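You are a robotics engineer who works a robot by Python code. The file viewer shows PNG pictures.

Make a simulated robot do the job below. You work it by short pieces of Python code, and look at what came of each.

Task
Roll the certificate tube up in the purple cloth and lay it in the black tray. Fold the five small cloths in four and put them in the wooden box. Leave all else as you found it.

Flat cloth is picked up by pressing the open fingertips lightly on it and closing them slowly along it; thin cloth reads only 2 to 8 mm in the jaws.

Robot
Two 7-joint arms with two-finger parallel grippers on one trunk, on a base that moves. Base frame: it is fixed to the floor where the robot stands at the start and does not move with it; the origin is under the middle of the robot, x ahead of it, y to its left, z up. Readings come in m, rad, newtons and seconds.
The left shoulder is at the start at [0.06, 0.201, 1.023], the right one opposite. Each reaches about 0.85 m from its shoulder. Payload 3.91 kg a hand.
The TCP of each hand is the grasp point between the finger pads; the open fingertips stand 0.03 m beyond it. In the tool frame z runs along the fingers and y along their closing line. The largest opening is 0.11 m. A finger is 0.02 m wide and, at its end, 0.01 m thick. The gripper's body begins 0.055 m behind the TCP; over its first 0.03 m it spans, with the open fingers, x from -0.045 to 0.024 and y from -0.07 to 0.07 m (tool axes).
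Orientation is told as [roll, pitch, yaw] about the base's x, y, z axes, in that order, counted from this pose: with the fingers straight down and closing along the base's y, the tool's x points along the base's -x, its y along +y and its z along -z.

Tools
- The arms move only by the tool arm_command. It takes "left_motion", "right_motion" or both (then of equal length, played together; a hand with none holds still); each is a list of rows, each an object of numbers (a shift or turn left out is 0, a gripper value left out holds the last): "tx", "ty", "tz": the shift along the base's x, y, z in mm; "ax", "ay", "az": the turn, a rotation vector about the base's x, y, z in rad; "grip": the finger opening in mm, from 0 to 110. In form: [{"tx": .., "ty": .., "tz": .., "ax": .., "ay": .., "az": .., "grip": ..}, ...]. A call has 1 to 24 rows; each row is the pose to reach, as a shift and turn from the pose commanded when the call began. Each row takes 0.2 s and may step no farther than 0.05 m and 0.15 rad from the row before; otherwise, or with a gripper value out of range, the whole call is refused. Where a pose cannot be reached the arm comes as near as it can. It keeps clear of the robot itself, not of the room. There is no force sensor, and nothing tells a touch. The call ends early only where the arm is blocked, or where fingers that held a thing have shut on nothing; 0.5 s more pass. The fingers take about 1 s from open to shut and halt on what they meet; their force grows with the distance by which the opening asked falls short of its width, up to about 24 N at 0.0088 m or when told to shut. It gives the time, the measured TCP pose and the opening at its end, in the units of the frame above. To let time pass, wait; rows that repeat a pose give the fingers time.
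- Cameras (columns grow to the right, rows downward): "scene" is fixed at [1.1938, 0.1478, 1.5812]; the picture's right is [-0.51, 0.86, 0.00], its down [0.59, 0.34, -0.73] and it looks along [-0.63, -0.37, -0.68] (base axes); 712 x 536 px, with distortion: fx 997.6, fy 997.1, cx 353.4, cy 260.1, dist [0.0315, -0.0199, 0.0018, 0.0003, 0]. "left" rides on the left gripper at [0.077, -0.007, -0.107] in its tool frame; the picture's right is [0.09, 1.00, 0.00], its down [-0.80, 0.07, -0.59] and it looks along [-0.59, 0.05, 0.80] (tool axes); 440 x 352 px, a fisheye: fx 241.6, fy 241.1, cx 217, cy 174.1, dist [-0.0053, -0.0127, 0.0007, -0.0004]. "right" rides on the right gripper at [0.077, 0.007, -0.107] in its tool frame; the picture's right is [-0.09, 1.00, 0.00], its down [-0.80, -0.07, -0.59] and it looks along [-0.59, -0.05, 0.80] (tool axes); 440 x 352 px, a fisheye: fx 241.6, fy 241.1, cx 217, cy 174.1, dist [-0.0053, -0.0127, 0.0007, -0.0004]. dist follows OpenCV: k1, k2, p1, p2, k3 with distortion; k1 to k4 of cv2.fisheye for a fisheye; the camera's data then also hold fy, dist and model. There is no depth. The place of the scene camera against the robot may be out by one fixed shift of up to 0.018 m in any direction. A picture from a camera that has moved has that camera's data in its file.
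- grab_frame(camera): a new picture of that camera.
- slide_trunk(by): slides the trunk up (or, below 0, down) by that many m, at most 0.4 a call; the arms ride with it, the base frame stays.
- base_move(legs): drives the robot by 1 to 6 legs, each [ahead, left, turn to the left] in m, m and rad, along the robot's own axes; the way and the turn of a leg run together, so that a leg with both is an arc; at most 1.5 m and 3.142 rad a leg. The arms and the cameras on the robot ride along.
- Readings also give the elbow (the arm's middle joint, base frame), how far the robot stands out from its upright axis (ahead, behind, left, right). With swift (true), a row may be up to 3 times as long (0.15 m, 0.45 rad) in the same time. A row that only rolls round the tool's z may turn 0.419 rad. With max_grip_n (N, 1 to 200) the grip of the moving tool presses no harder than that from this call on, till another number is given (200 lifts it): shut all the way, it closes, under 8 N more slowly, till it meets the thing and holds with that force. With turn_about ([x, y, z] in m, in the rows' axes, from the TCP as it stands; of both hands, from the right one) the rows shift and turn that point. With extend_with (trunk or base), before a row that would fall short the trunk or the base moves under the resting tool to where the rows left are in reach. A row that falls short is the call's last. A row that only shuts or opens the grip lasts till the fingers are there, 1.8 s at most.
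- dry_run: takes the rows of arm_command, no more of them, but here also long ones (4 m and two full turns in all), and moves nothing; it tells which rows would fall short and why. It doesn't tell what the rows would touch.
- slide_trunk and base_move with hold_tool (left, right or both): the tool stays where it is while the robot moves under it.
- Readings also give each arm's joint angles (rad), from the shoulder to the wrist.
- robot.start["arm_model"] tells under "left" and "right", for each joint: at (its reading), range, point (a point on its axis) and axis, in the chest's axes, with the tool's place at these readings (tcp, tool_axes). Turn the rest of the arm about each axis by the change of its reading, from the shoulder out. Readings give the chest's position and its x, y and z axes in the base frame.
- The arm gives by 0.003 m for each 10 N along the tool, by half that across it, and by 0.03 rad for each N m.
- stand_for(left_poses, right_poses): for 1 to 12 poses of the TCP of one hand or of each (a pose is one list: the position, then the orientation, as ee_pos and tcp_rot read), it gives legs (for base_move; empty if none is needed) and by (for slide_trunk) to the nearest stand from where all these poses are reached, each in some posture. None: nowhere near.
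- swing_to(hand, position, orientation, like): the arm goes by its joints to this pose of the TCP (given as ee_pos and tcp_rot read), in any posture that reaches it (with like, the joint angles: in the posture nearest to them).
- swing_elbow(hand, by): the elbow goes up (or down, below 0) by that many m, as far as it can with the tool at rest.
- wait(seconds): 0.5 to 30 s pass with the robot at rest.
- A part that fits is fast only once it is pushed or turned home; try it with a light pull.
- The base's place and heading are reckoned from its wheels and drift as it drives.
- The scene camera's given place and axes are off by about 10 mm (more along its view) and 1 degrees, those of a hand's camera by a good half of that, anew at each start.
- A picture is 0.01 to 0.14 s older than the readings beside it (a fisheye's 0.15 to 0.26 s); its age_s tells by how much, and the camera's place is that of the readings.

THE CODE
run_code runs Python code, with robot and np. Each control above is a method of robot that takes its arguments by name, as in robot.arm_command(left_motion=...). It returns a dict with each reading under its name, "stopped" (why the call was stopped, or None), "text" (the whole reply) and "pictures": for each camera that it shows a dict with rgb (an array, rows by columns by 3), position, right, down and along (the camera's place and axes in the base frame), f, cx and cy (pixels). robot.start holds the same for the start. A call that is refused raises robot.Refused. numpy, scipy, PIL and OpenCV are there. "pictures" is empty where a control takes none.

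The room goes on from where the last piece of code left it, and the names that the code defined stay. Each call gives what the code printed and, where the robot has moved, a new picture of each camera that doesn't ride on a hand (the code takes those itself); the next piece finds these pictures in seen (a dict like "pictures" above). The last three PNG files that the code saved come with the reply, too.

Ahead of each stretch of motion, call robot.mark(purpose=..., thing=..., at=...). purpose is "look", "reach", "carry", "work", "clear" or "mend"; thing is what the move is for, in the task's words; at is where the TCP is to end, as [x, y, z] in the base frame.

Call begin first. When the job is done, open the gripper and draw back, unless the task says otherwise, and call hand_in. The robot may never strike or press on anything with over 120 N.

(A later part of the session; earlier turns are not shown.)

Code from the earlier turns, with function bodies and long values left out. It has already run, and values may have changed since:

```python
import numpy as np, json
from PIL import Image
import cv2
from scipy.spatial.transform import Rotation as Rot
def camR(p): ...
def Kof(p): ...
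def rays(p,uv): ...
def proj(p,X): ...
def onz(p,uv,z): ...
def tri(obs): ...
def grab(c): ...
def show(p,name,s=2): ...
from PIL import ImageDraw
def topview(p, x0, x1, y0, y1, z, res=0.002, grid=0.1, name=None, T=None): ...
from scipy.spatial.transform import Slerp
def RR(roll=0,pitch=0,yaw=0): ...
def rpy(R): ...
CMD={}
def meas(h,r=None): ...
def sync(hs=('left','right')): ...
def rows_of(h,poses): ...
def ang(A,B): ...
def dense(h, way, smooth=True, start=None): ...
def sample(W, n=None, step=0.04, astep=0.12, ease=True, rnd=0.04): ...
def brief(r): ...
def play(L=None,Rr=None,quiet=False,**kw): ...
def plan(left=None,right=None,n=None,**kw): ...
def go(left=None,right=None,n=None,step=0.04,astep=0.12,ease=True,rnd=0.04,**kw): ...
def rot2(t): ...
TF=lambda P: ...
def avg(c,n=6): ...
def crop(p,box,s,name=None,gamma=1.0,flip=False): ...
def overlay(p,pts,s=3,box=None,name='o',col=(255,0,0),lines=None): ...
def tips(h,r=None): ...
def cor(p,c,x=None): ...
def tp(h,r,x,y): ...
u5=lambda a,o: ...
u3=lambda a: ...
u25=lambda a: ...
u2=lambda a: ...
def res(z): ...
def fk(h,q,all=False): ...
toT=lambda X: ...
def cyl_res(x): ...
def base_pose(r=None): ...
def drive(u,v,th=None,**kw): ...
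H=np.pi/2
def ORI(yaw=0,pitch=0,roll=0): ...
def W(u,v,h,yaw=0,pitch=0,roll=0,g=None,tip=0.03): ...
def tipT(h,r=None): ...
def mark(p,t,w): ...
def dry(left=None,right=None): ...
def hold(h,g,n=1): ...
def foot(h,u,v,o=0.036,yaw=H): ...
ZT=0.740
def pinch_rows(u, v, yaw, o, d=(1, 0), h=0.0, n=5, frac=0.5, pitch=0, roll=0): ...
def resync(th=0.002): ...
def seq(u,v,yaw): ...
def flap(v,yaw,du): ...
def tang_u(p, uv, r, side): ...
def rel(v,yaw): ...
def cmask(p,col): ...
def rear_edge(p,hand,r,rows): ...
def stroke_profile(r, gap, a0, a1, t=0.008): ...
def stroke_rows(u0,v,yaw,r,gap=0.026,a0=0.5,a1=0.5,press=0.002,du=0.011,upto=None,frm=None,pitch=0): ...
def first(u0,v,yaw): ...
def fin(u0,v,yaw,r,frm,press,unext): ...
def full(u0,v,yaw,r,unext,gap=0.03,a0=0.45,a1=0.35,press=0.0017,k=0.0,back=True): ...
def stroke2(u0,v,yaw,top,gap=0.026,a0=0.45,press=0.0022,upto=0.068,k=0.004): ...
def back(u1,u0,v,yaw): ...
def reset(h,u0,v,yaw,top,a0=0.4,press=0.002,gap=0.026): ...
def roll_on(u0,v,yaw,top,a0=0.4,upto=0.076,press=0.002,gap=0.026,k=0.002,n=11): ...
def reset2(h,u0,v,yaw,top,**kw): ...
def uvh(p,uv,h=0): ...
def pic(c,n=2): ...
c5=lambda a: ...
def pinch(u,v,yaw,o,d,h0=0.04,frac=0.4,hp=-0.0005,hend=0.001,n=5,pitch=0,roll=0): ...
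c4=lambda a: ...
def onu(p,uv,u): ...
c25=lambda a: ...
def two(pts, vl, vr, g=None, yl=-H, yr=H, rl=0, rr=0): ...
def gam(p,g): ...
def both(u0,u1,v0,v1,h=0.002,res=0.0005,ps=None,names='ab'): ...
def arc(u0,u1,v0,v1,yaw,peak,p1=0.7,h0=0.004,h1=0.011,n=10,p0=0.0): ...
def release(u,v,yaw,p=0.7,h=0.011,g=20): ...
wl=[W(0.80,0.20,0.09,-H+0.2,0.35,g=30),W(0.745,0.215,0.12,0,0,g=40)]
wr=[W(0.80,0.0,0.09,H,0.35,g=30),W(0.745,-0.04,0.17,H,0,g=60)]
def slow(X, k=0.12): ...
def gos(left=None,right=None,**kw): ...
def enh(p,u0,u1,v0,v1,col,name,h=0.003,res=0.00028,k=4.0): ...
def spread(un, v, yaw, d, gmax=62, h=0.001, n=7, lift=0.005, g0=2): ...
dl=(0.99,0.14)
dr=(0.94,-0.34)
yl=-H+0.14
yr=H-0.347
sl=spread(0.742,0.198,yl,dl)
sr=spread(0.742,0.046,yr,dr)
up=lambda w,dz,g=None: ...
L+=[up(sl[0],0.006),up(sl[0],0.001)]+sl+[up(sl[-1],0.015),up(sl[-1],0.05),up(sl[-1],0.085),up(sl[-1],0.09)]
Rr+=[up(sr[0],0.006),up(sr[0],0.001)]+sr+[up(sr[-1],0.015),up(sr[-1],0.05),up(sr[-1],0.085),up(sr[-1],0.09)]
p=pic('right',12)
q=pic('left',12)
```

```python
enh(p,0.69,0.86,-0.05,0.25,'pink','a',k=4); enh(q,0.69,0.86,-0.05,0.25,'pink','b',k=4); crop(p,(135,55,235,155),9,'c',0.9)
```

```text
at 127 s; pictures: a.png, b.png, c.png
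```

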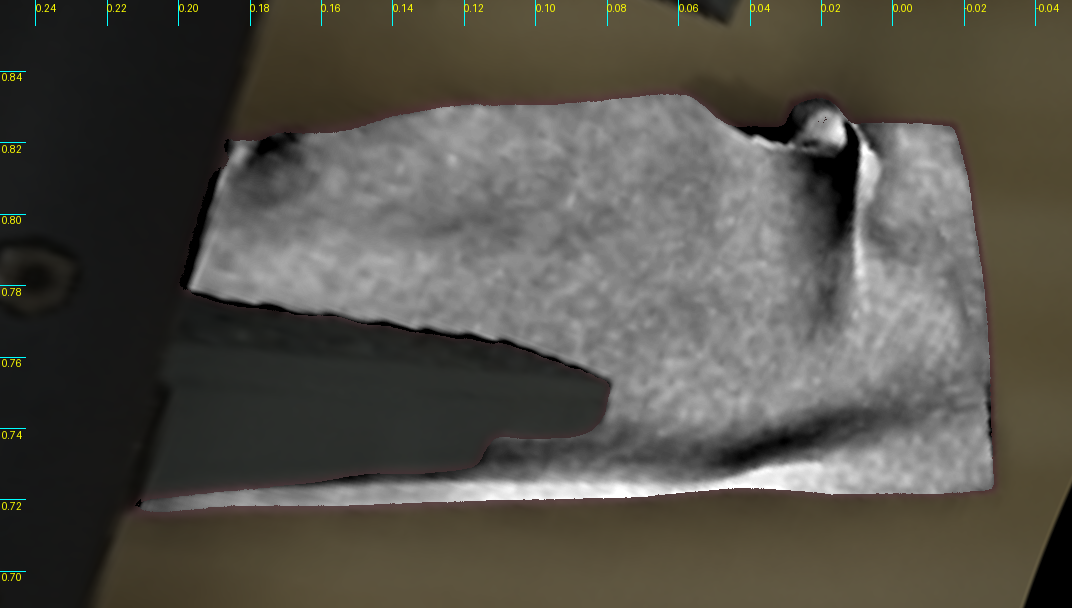

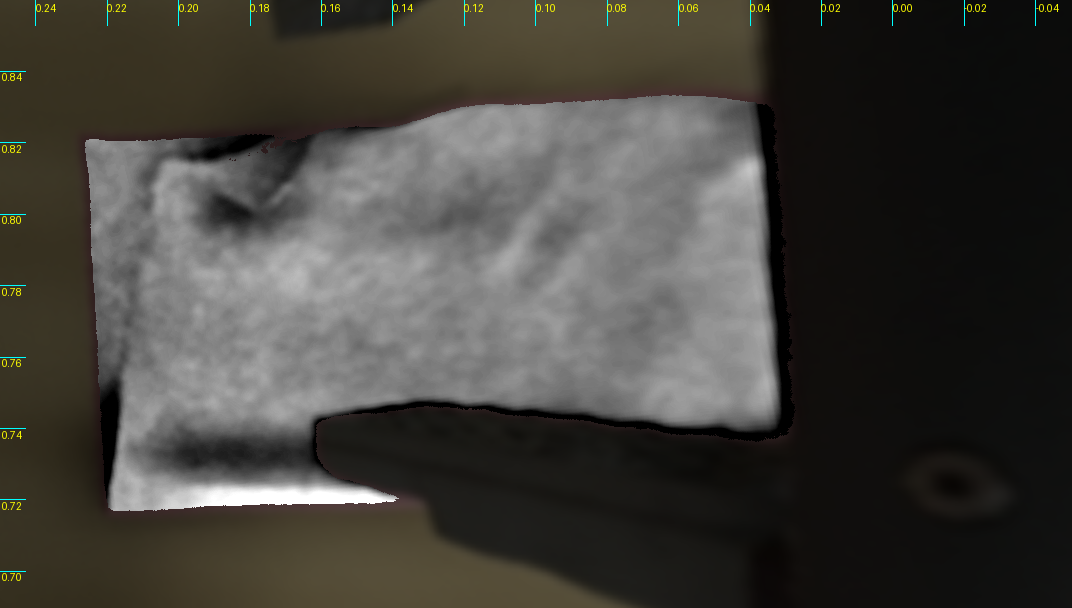

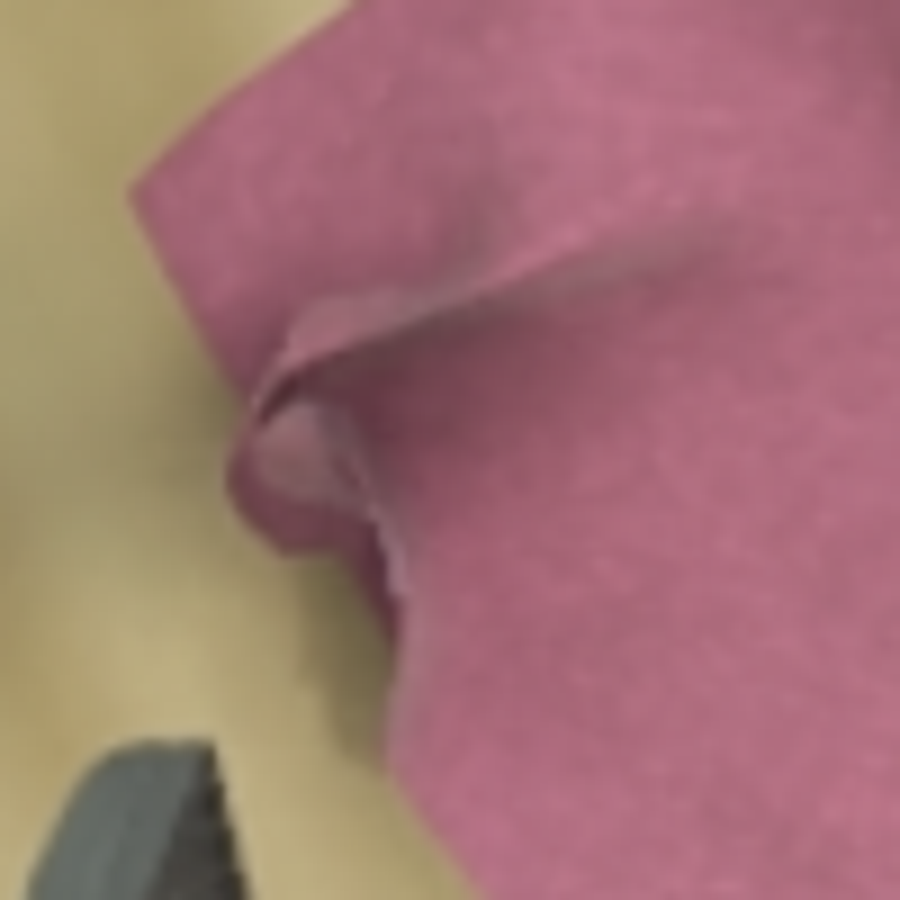

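```python
pA=p
wl=[W(0.835,0.18,0.12,-np.pi+0.001,0.1,g=40)]; wr=[W(0.822,0.018,0.06,0,0,g=26)]
print(dry(left=wl+[W(0.812,0.1,0.06,-np.pi,0.25),W(0.812,0.1,0.0,-np.pi,0.25)],right=wr+[W(0.736,0.1,0.06,0,-0.25),W(0.736,0.1,0.0,0,-0.25)]))
mark('reach','tucked corner of the pink cloth',W(0.825,0.018,0.005,0))
r=gos(wl,wr,astep=0.14)
p=pic('right',8); q=pic('left',8); crop(p,(150,50,290,170),7,'a',0.9); show(gam(q,0.8),'b',2.5); enh(p,0.74,0.86,-0.05,0.12,'pink','c',k=3,res=0.0002)
print(r['text'])
```

```text
every row is in reach
t=130.0 stop=None
 left: [0.7584 0.4004 0.8905] rpy [-0.005 -0.105 -2.864] open 41.0 err [ 0.8 -0.4  0.6]
 right: [0.7865 0.2412 0.8303] rpy [ 0.    -0.004  0.274] open 27.0 err [0.3 0.7 0.3]
clock: 130.0
left_ee_pos: [0.7584, 0.4004, 0.8905]
left_tcp_rot: [-0.005, -0.105, -2.864]
left_opening: 0.041
left_joint angles: [-0.084, 1.037, 0.37, 1.082, -0.637, 1.344, -2.573]
left_elbow: [0.493, 0.493, 1.193]
right_ee_pos: [0.7865, 0.2412, 0.8303]
right_tcp_rot: [0.0, -0.004, 0.274]
right_opening: 0.027
right_joint angles: [-0.222, 0.99, 0.005, 1.328, -0.433, 0.944, 0.506]
right_elbow: [0.602, 0.062, 1.219]
left joints allow a turn about the tool's z of: [0.524, -6.283]
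right joints allow a turn about the tool's z of: [3.316, -3.84]
trunk travel left (down, up): [-0.467, 0.123]
robot x, y, heading: [0.2228, 0.1692, 0.275]
stands out: [0.7, 0.29, 0.32, 0.29]
chest position: [0.225, 0.1695, 1.0228]
chest axes: [[0.9613, 0.2755, -0.0028], [-0.2755, 0.9613, -0.0001], [0.0027, 0.0008, 1.0]]
at 130 s; pictures: scene, a.png, b.png, c.png
```

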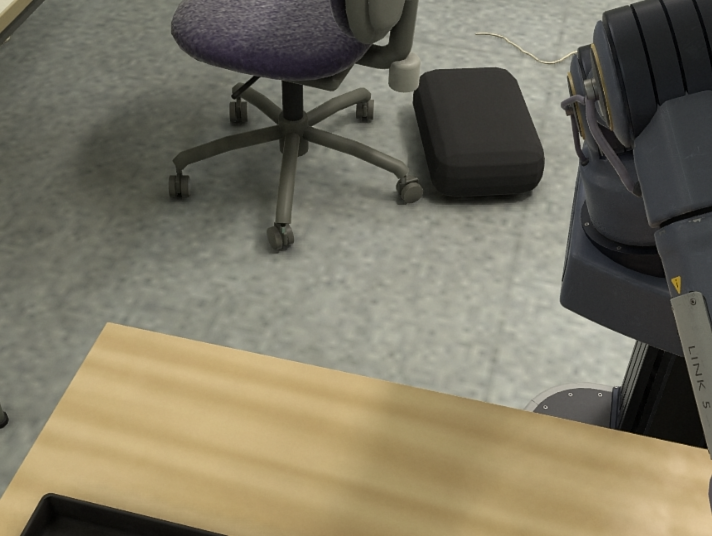

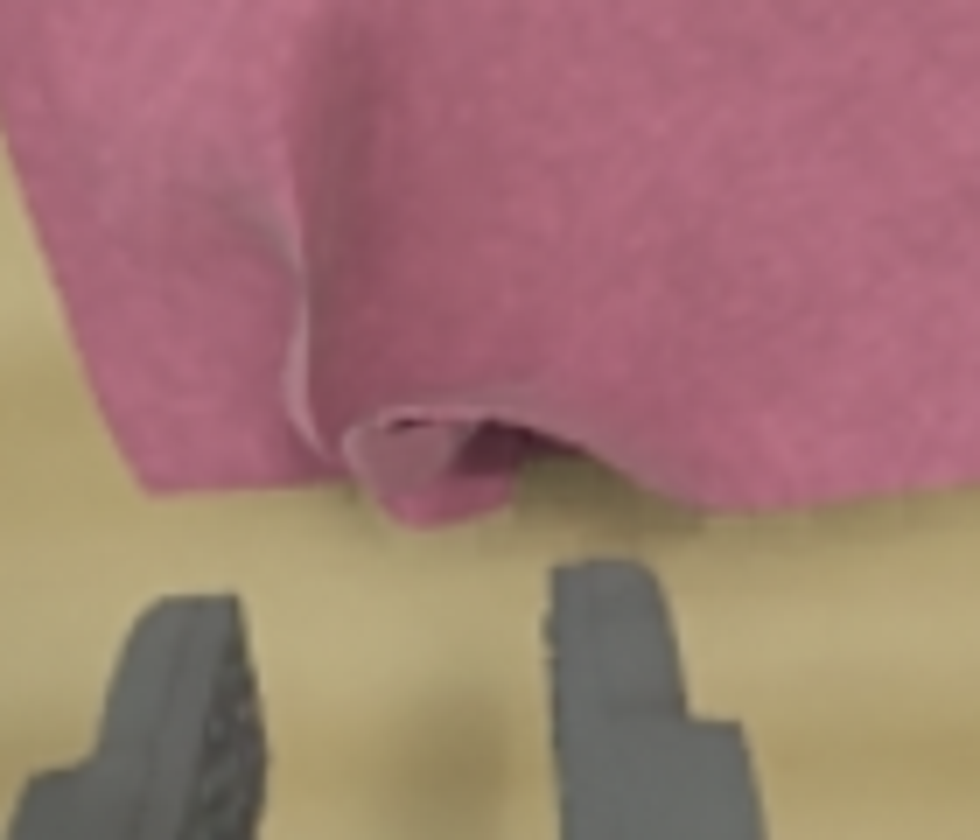

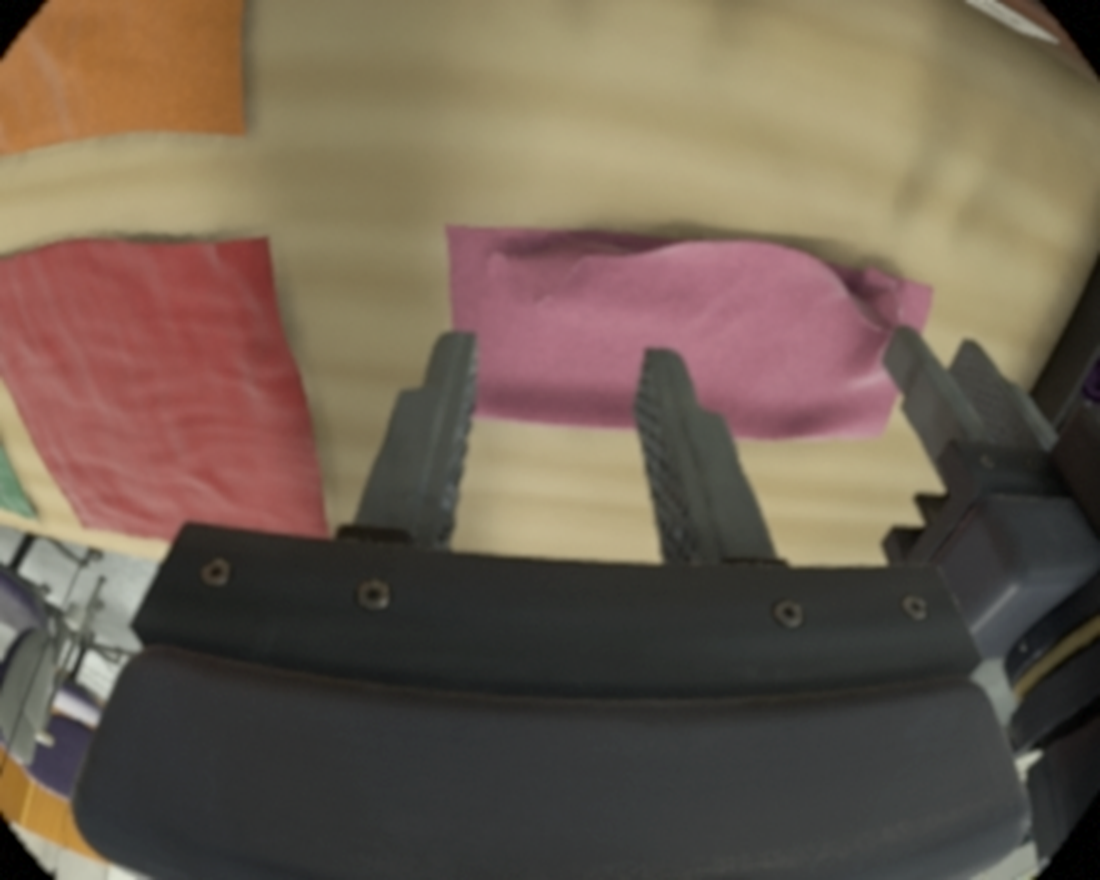

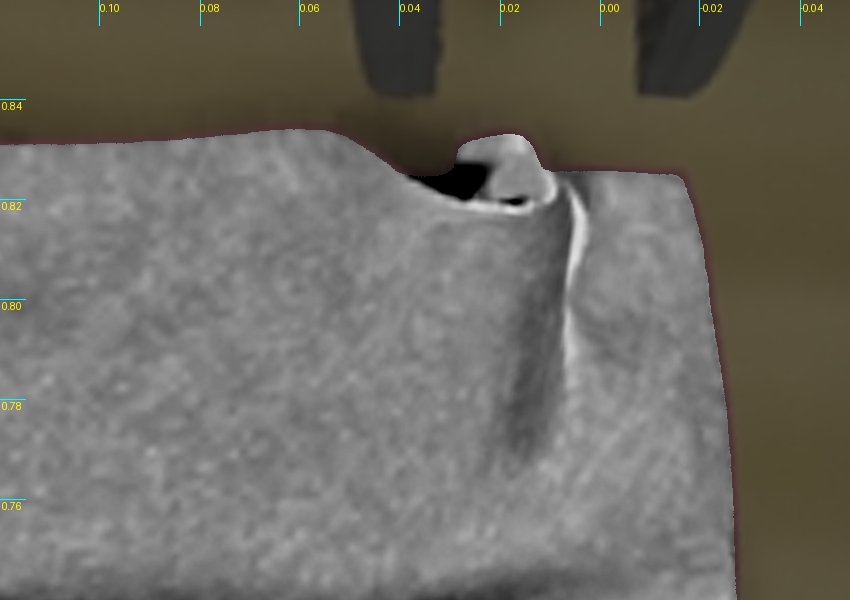

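```python
mark('mend','smooth the corner of the pink cloth',W(0.834,-0.02,0.003,0))
Rr=[W(0.835,0.035,0.04,0,g=0),W(0.842,0.042,0.018,0,g=0),W(0.842,0.042,0.005,0,g=0),W(0.836,0.037,0.0022,0,g=0)]+[W(0.834,v,0.0022,0,g=0) for v in (0.028,0.018,0.008,-0.002,-0.012)]+[W(0.834,-0.022,0.004,0,g=0),W(0.832,-0.03,0.015,0,g=0),W(0.81,-0.01,0.05,0,-0.05,g=16),W(0.785,0.02,0.075,0,-0.1,g=30),W(0.782,0.024,0.078,0,-0.11,g=32)]
r=play(Rr=Rr)
p=pic('right',8); q=pic('left',8); show(p,'a',2.5); enh(q,0.69,0.86,-0.05,0.25,'pink','b',k=3); enh(p,0.69,0.86,-0.05,0.25,'pink','c',k=3)
```

```text
t=133.2 stop=None
 left: [0.7579 0.4002 0.8899] rpy [-0.005 -0.105 -2.864] open 41.0 err [ 0.3 -0.6  0. ]
 right: [0.7434 0.2358 0.848 ] rpy [ 0.004 -0.112  0.272] open 31.9 err [0.5 1.2 0.2]
at 133 s; pictures: scene, a.png, b.png, c.png
```

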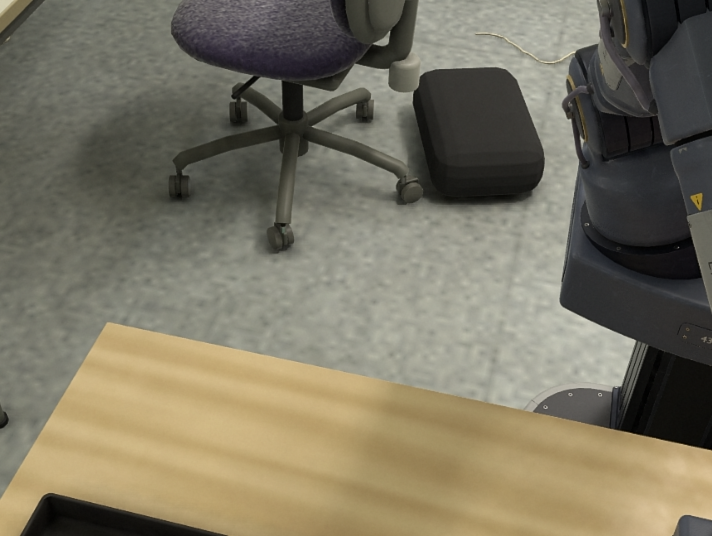

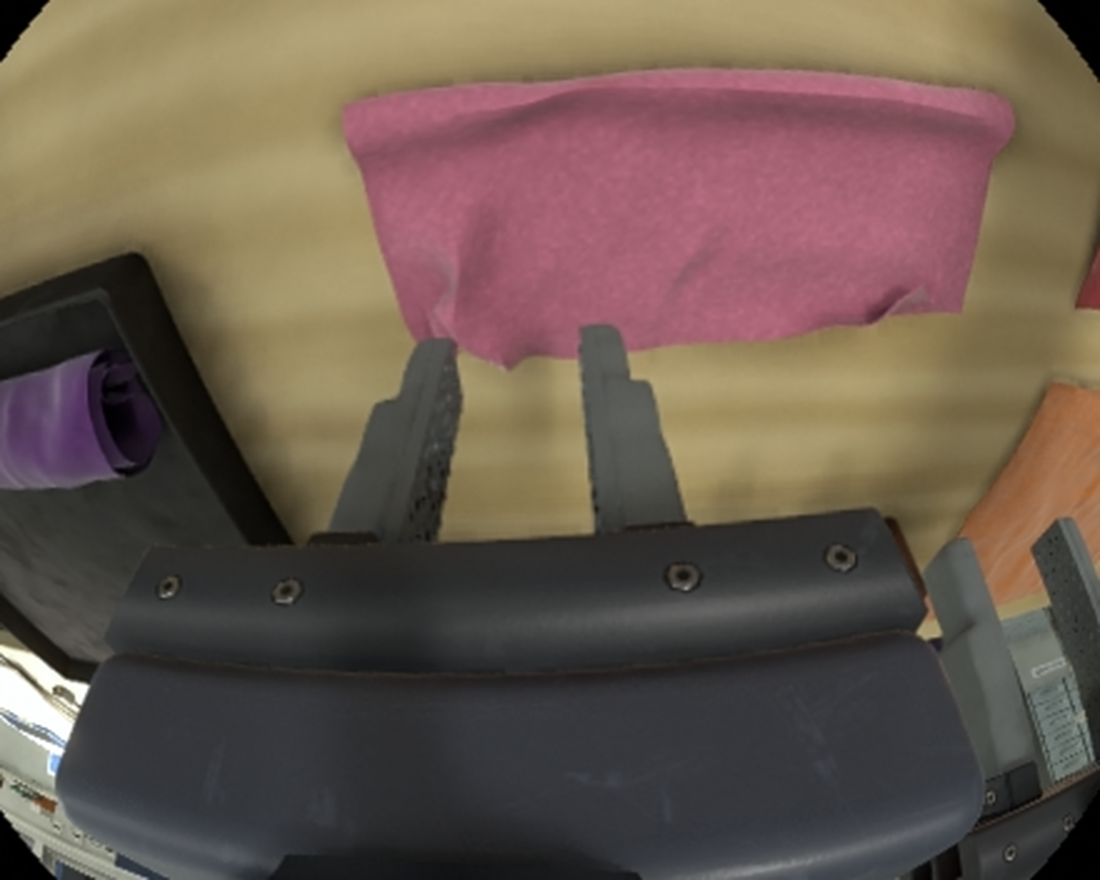

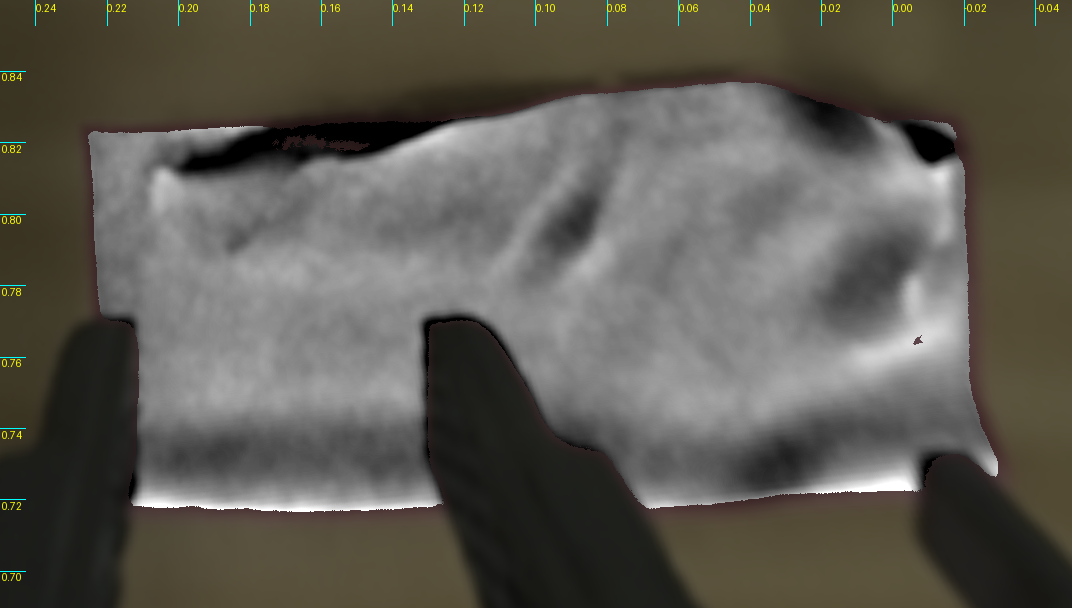

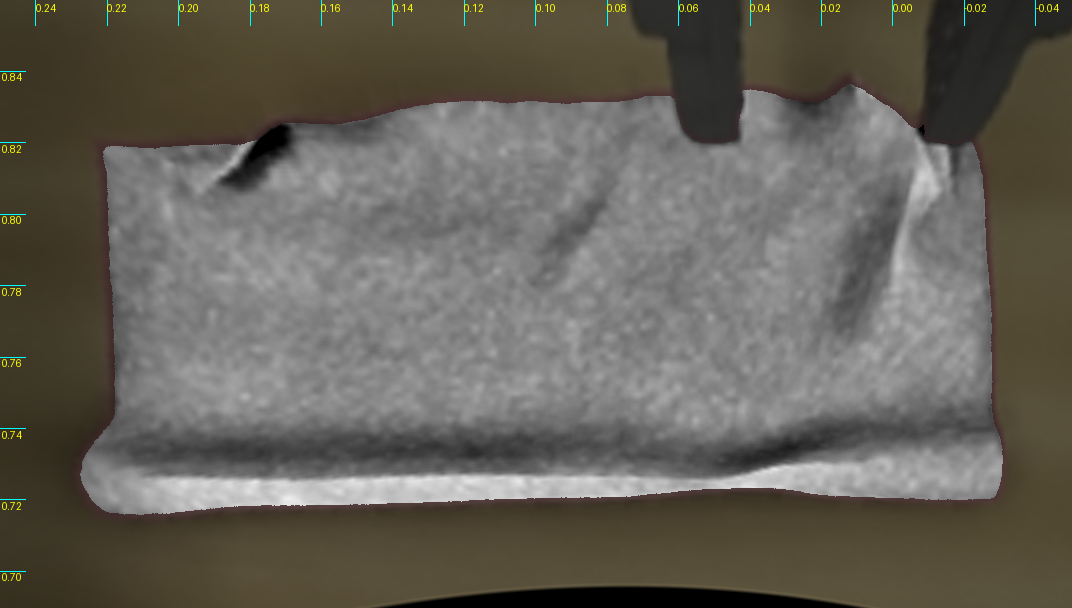

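```python
PI=np.pi
vm=0.099; uN,uF=0.739,0.807; ln=0.3
wl=[W(uF+0.01,vm+0.01,0.07,-PI,ln,g=44),W(uF,vm,0.025,-PI,ln,g=44)]; wr=[W(uN-0.005,vm-0.02,0.065,0,-ln,g=44),W(uN,vm,0.025,0,-ln,g=44)]
L,Rr=plan(wl,wr,step=0.035,astep=0.1,rnd=0.015)
L+=[W(uF,vm,h,-PI,ln,g=44) for h in (0.01,0.004,0.002)]; Rr+=[W(uN,vm,h,0,-ln,g=44) for h in (0.01,0.004,0.002)]
t=dry(left=L,right=Rr); print(t)
if 'every row' in t:
    mark('reach','middle line of the pink cloth',Rr[-1])
    r=play(L,Rr); print(tipT('left'),tipT('right'))
    p=pic('right'); q=pic('left'); show(p,'a',2); show(q,'b',2)
```

```text
every row is in reach
t=135.0 stop=None
 left: [0.7586 0.3166 0.7736] rpy [ 0.    -0.305 -2.864] open 44.1 err [ 0.3 -0.2  2.9]
 right: [0.6759 0.2945 0.7731] rpy [ 0.004 -0.307  0.27 ] open 43.7 err [0.1 1.  2.4]
[0.80705875 0.09868495 0.00498459] [0.73954019 0.09997031 0.0045029 ]
at 135 s; pictures: scene, a.png, b.png
```

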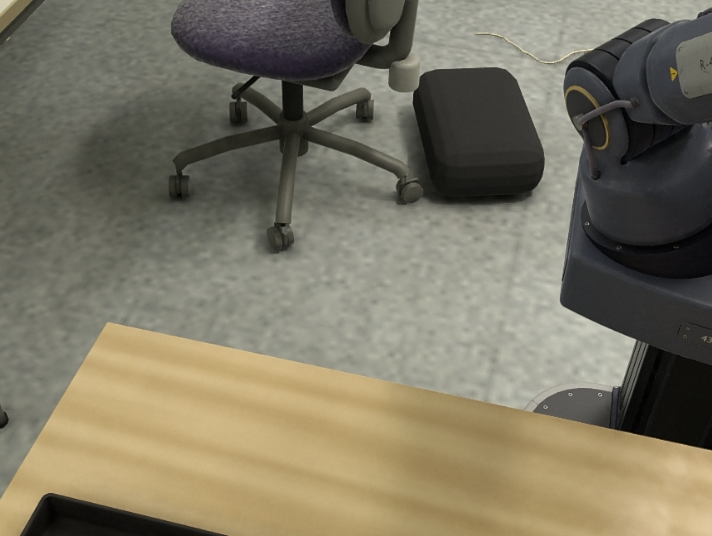

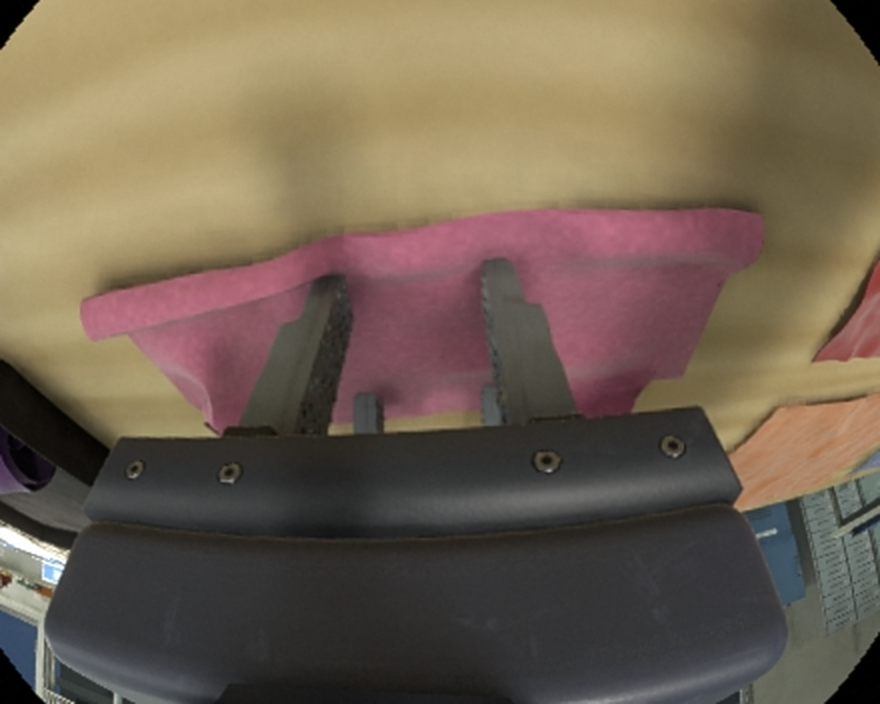

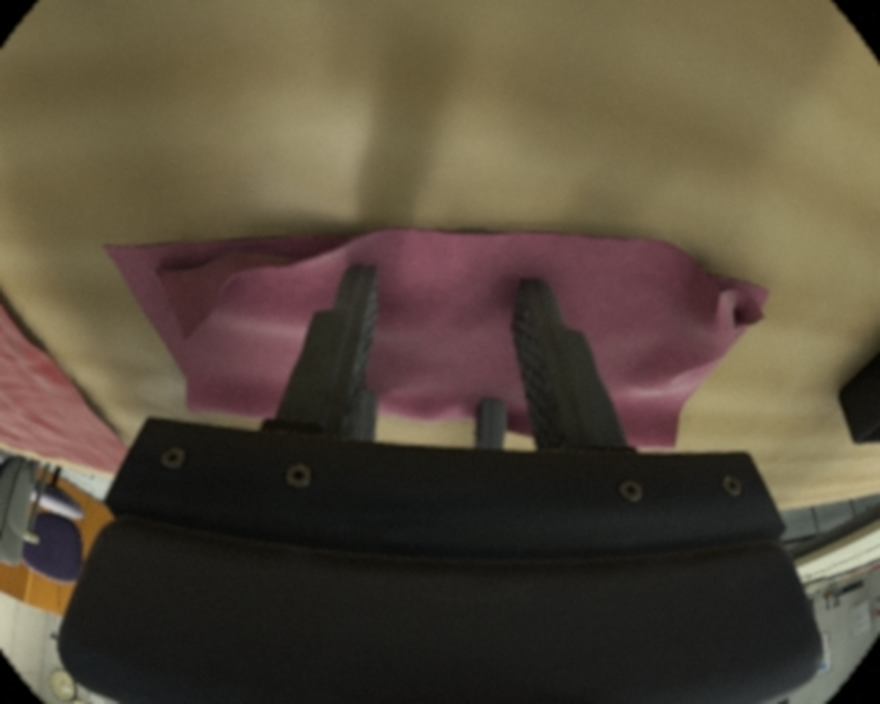

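```python
gs=[37,30,22,15,7,0,0,0]
mark('work','pinch the pink cloth at its middle line',CMD['right'][0])
r=play([W(uF,vm,0.002,-PI,ln,g=g) for g in gs]+[W(uF,vm,0.0045,-PI,ln,g=0)],[W(uN,vm,0.002,0,-ln,g=g) for g in gs]+[W(uN,vm,0.0042,0,-ln,g=0)])
p=pic('right'); q=pic('left'); show(p,'a',2); show(q,'b',2)
```

```text
clock: 138.1
left_ee_pos: [0.7586, 0.3161, 0.7739]
left_tcp_rot: [-0.002, -0.302, -2.862]
left_opening: 0.0076
left_joint angles: [-0.171, 1.4, 0.356, 0.831, -0.585, 1.403, -2.539]
left_elbow: [0.549, 0.437, 1.096]
right_ee_pos: [0.677, 0.2953, 0.7732]
right_tcp_rot: [0.005, -0.305, 0.272]
right_opening: 0.0118
right_joint angles: [-0.698, 1.047, -0.321, 1.805, -0.686, 0.274, 1.155]
right_elbow: [0.518, 0.168, 1.246]
left joints allow a turn about the tool's z of: [0.524, -5.585]
right joints allow a turn about the tool's z of: [3.491, -4.538]
trunk travel left (down, up): [-0.467, 0.123]
robot x, y, heading: [0.2228, 0.1692, 0.275]
stands out: [0.69, 0.29, 0.29, 0.3]
chest position: [0.2246, 0.1695, 1.0221]
chest axes: [[0.9613, 0.2756, -0.0024], [-0.2756, 0.9613, -0.0001], [0.0023, 0.0008, 1.0]]
stopped in row 5 (right hand): the held thing left the tool; the commanded pose is now the measured one
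at 139 s; pictures: scene, a.png, b.png
```

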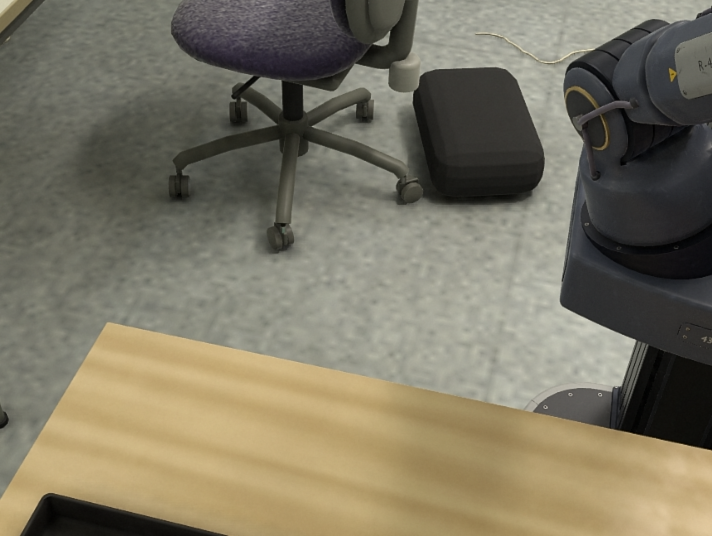

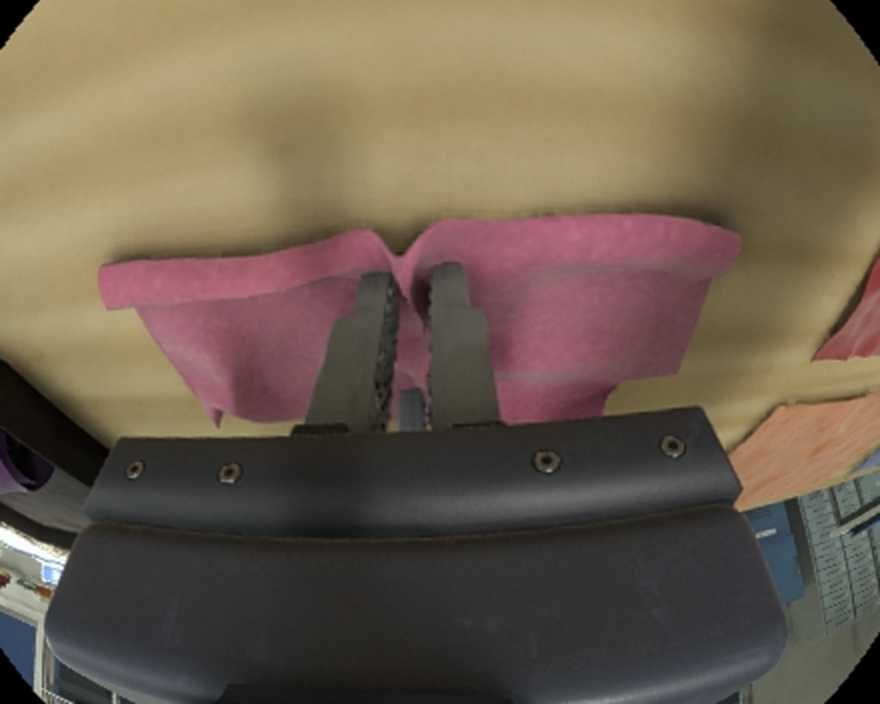

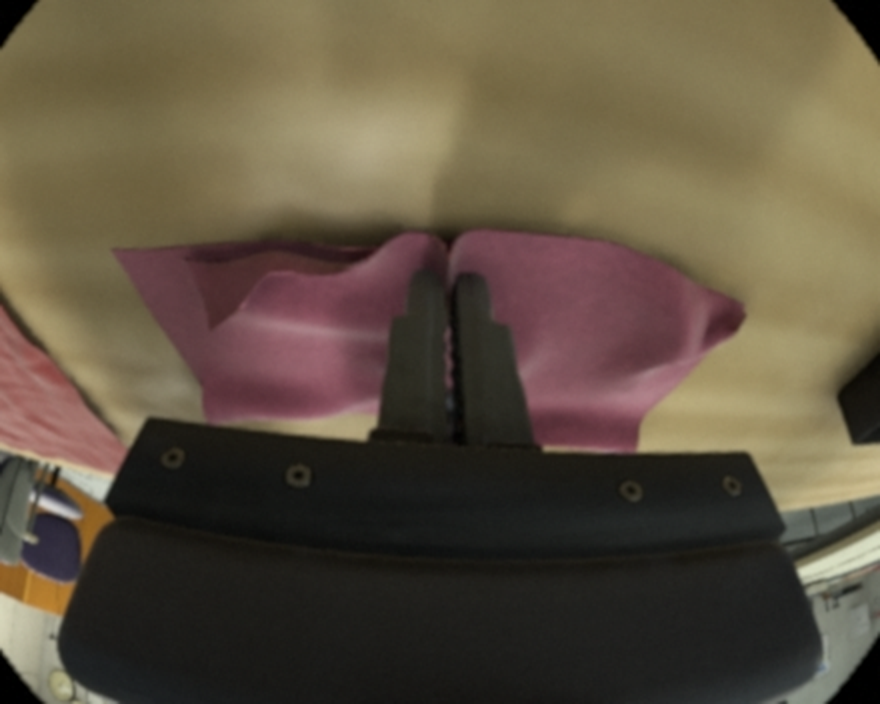

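```python
rr=robot.grab_frame(camera='left'); print(rr['text'][:600])
p=pic('right',6); q=pic('left',6)
crop(gam(q,0.6),(45,95,385,235),4,'a'); crop(p,(45,95,385,235),4,'b')
print('left cam',uvh(q,[u2((112,249)),u2((745,305)),u2((205,420)),u2((640,420))],0.002))
print('right cam',uvh(p,[u2((680,372)),u2((710,280)),u2((137,308))],0.002))
```

```text
taken
left cam [[ 0.8187  0.2177]
 [ 0.816  -0.0129]
 [ 0.6941  0.2187]
 [ 0.7282 -0.0062]]
right cam [[ 0.8103  0.2183]
 [ 0.7462  0.2094]
 [ 0.7353 -0.008 ]]
at 139 s; pictures: a.png, b.png
```

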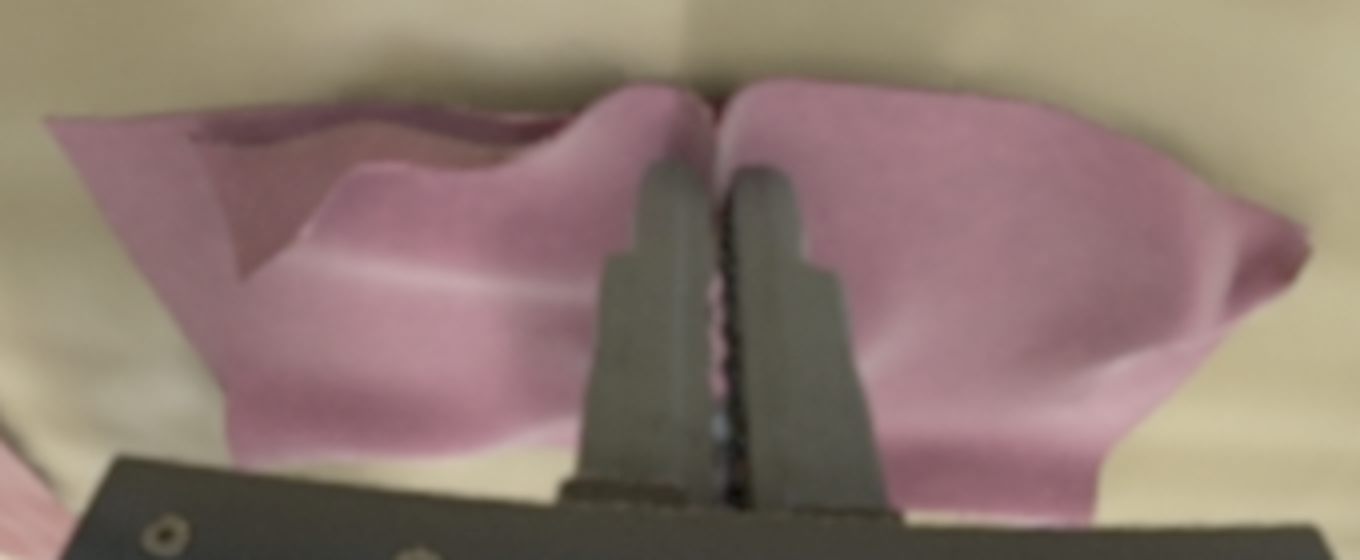

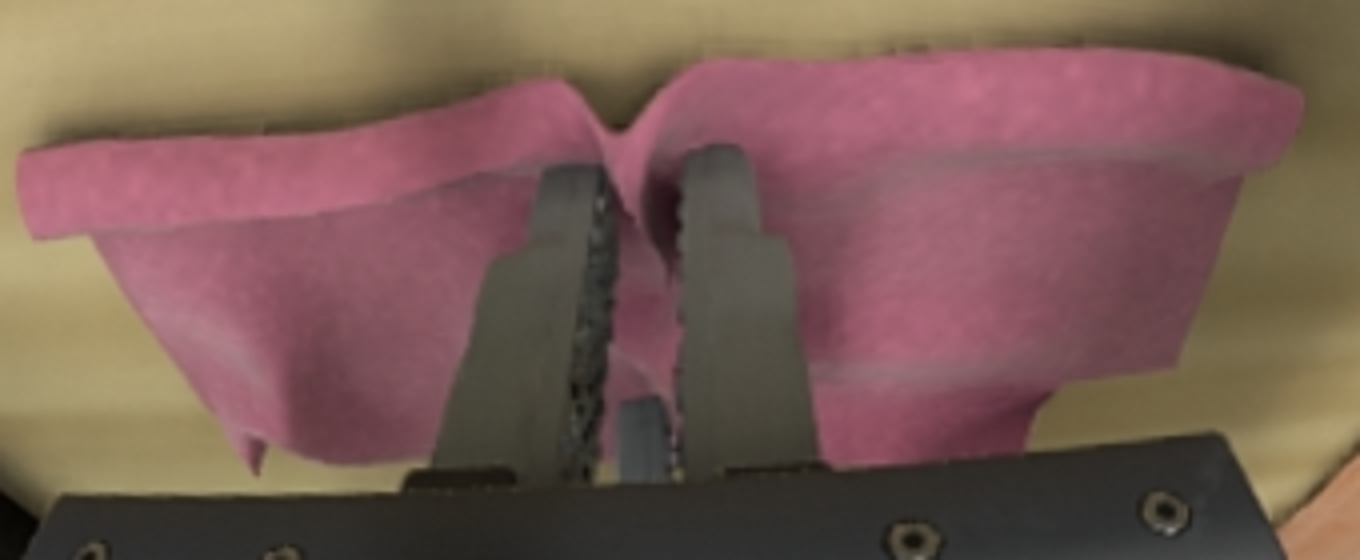

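```python
r=play([W(uF,vm,0.003,-PI,ln,g=0)]*3+[W(uF,vm,0.0048,-PI,ln,g=0)],[W(uN+0.001,vm,0.0026,0,-ln,g=0)]*3+[W(uN+0.001,vm,0.0044,0,-ln,g=0)])
p=pic('right',4); q=pic('left',4)
crop(gam(q,0.6),(45,95,385,235),4,'a'); crop(p,(45,95,385,235),4,'b')
```

```text
t=139.5 stop=None
 left: [0.7581 0.3168 0.7737] rpy [-2.000e-03 -2.980e-01 -2.862e+00] open 1.9 err [-0.2 -0.   0.2]
 right: [0.6771 0.2943 0.7737] rpy [ 0.007 -0.307  0.272] open 2.7 err [0.3 0.5 0.6]
at 140 s; pictures: scene, a.png, b.png
```

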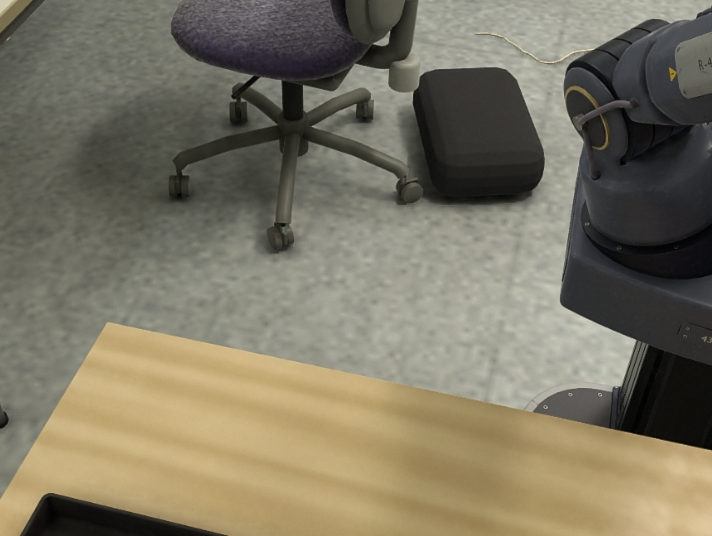

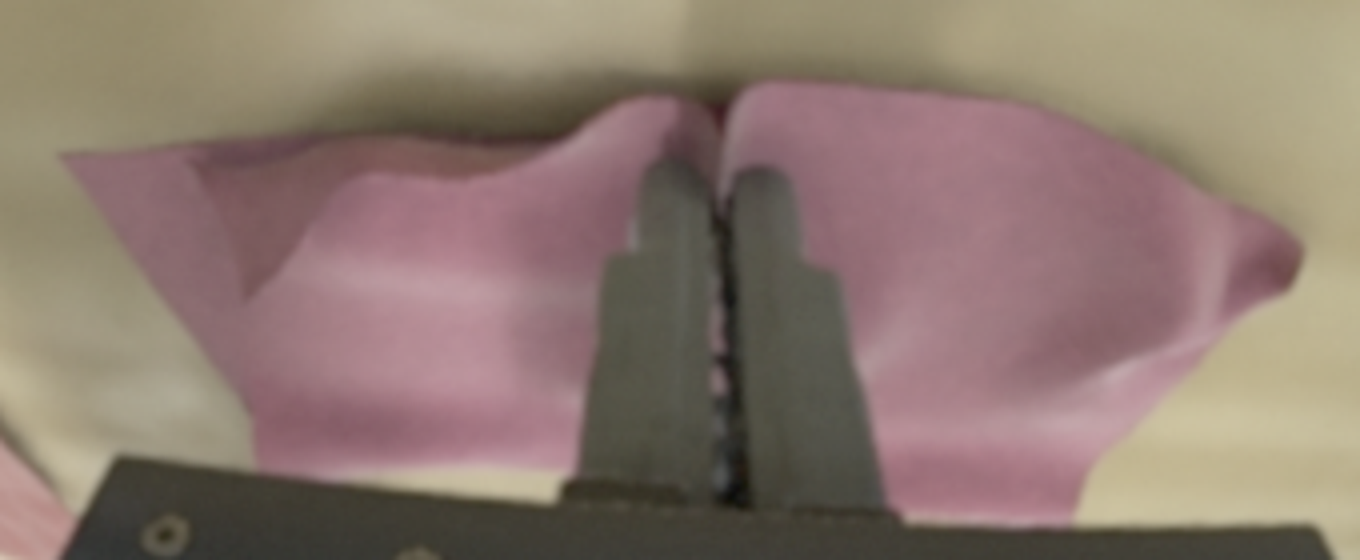

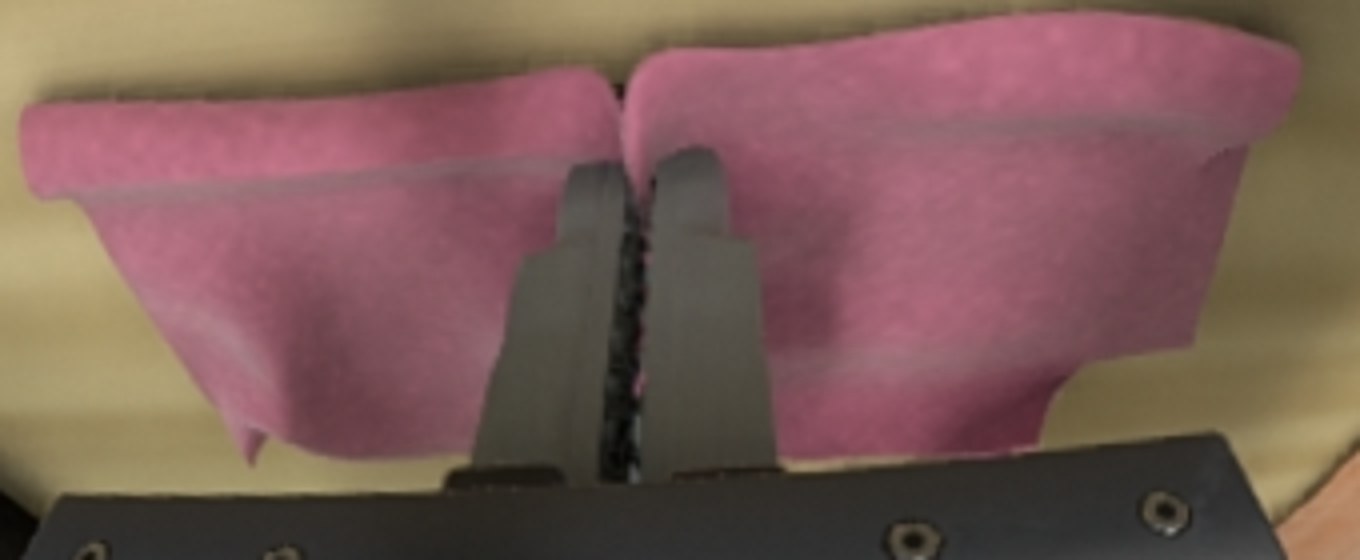

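```python
mark('work','lift the pink cloth by its middle line',W(uN,vm,0.035,0,-ln))
hs=(0.012,0.024,0.033,0.035)
r=play([W(uF-0.001,vm,h,-PI,ln,g=0) for h in hs],[W(uN+0.002,vm,h,0,-ln,g=0) for h in hs])
p=pic('right',4); q=pic('left',4)
crop(gam(q,0.6),(65,65,365,235),4,'a'); crop(gam(p,0.9),(65,65,365,235),4,'b')
```

```text
t=140.7 stop=None
 left: [0.757  0.3165 0.8033] rpy [ 0.    -0.297 -2.862] open 1.9 err [-0.4 -0.1 -0.4]
 right: [0.6772 0.2937 0.8036] rpy [ 0.005 -0.304  0.272] open 1.9 err [-0.5 -0.4 -0.1]
at 141 s; pictures: scene, a.png, b.png
```

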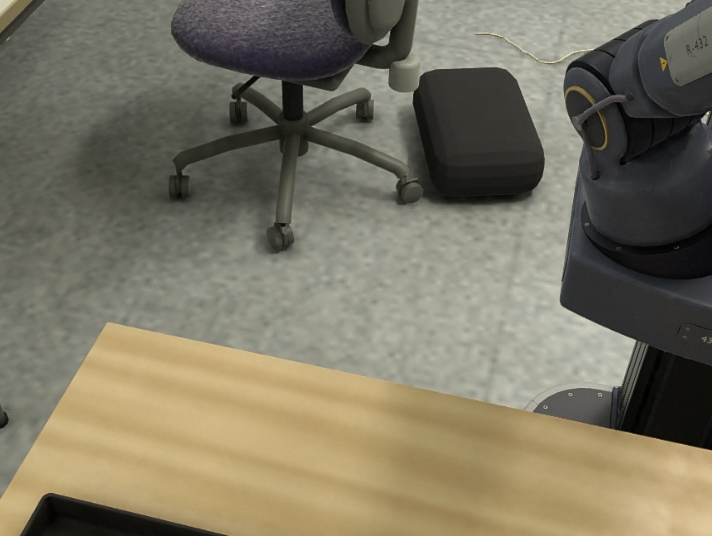

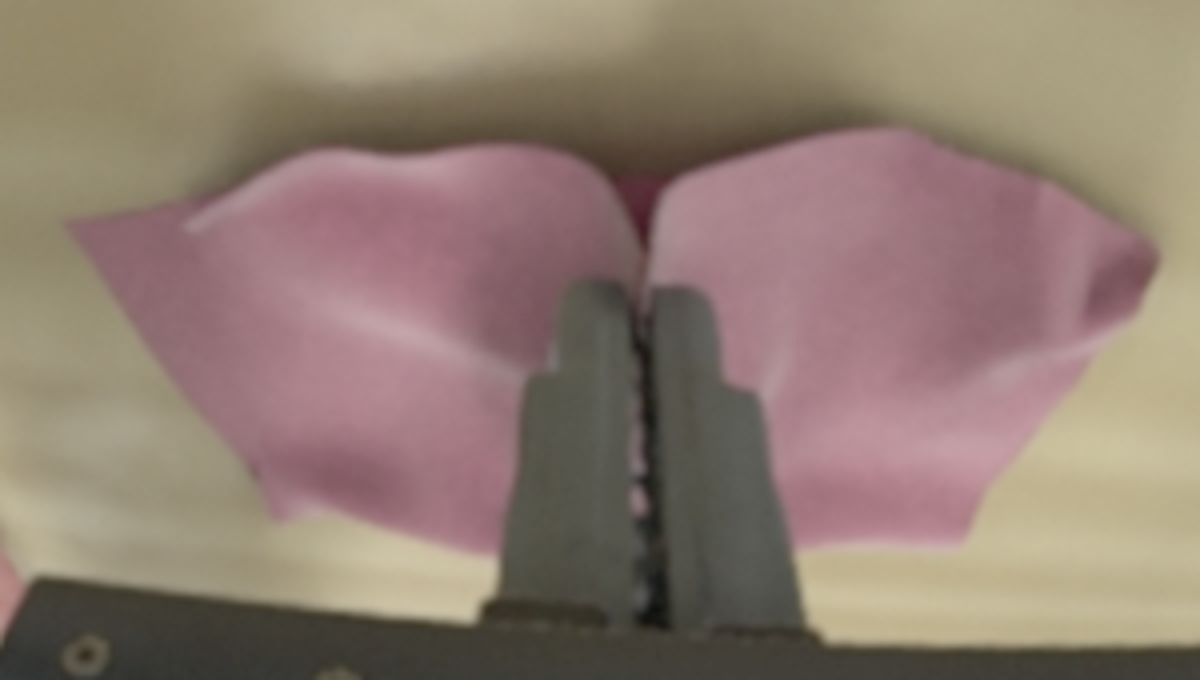

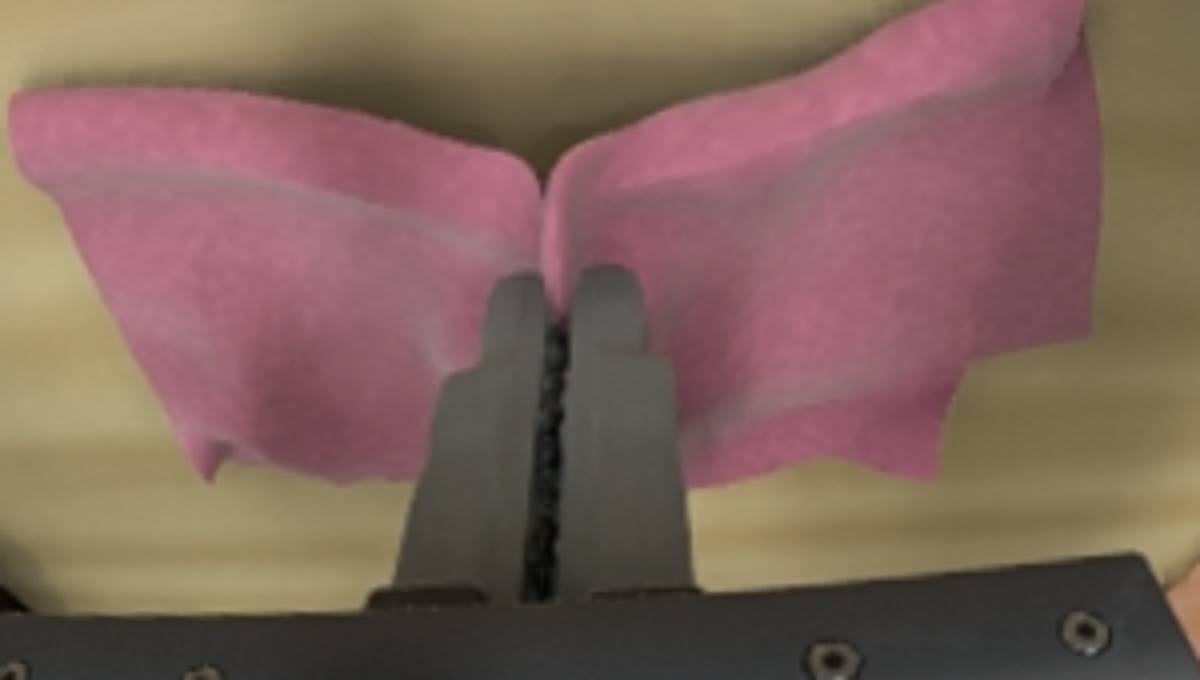

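```python
c4b=lambda a:(np.array(a)/4-.5+(65,65))
print('lower edge',uvh(q,[c4b((640,175)),c4b((67,222)),c4b((180,203)),c4b((1158,250))],0.002))
print('near fold',uvh(p,[c4b((12,100)),c4b((300,100)),c4b((1080,10))],0.008),uvh(p,[c4b((520,155))],0.03), uvh(p,[c4b((1090,335))],0.002))
enh(q,0.68,0.86,-0.05,0.25,'pink','a',k=2); enh(p,0.68,0.86,-0.05,0.25,'pink','b',k=2)
```

```text
lower edge [[ 0.813   0.0992]
 [ 0.7955  0.2175]
 [ 0.8009  0.1888]
 [ 0.8126 -0.0083]]
near fold [[0.6939 0.0031]
 [0.7073 0.057 ]
 [0.6993 0.188 ]] [[0.7086 0.0952]] [[0.7905 0.2177]]
at 141 s; pictures: a.png, b.png
```

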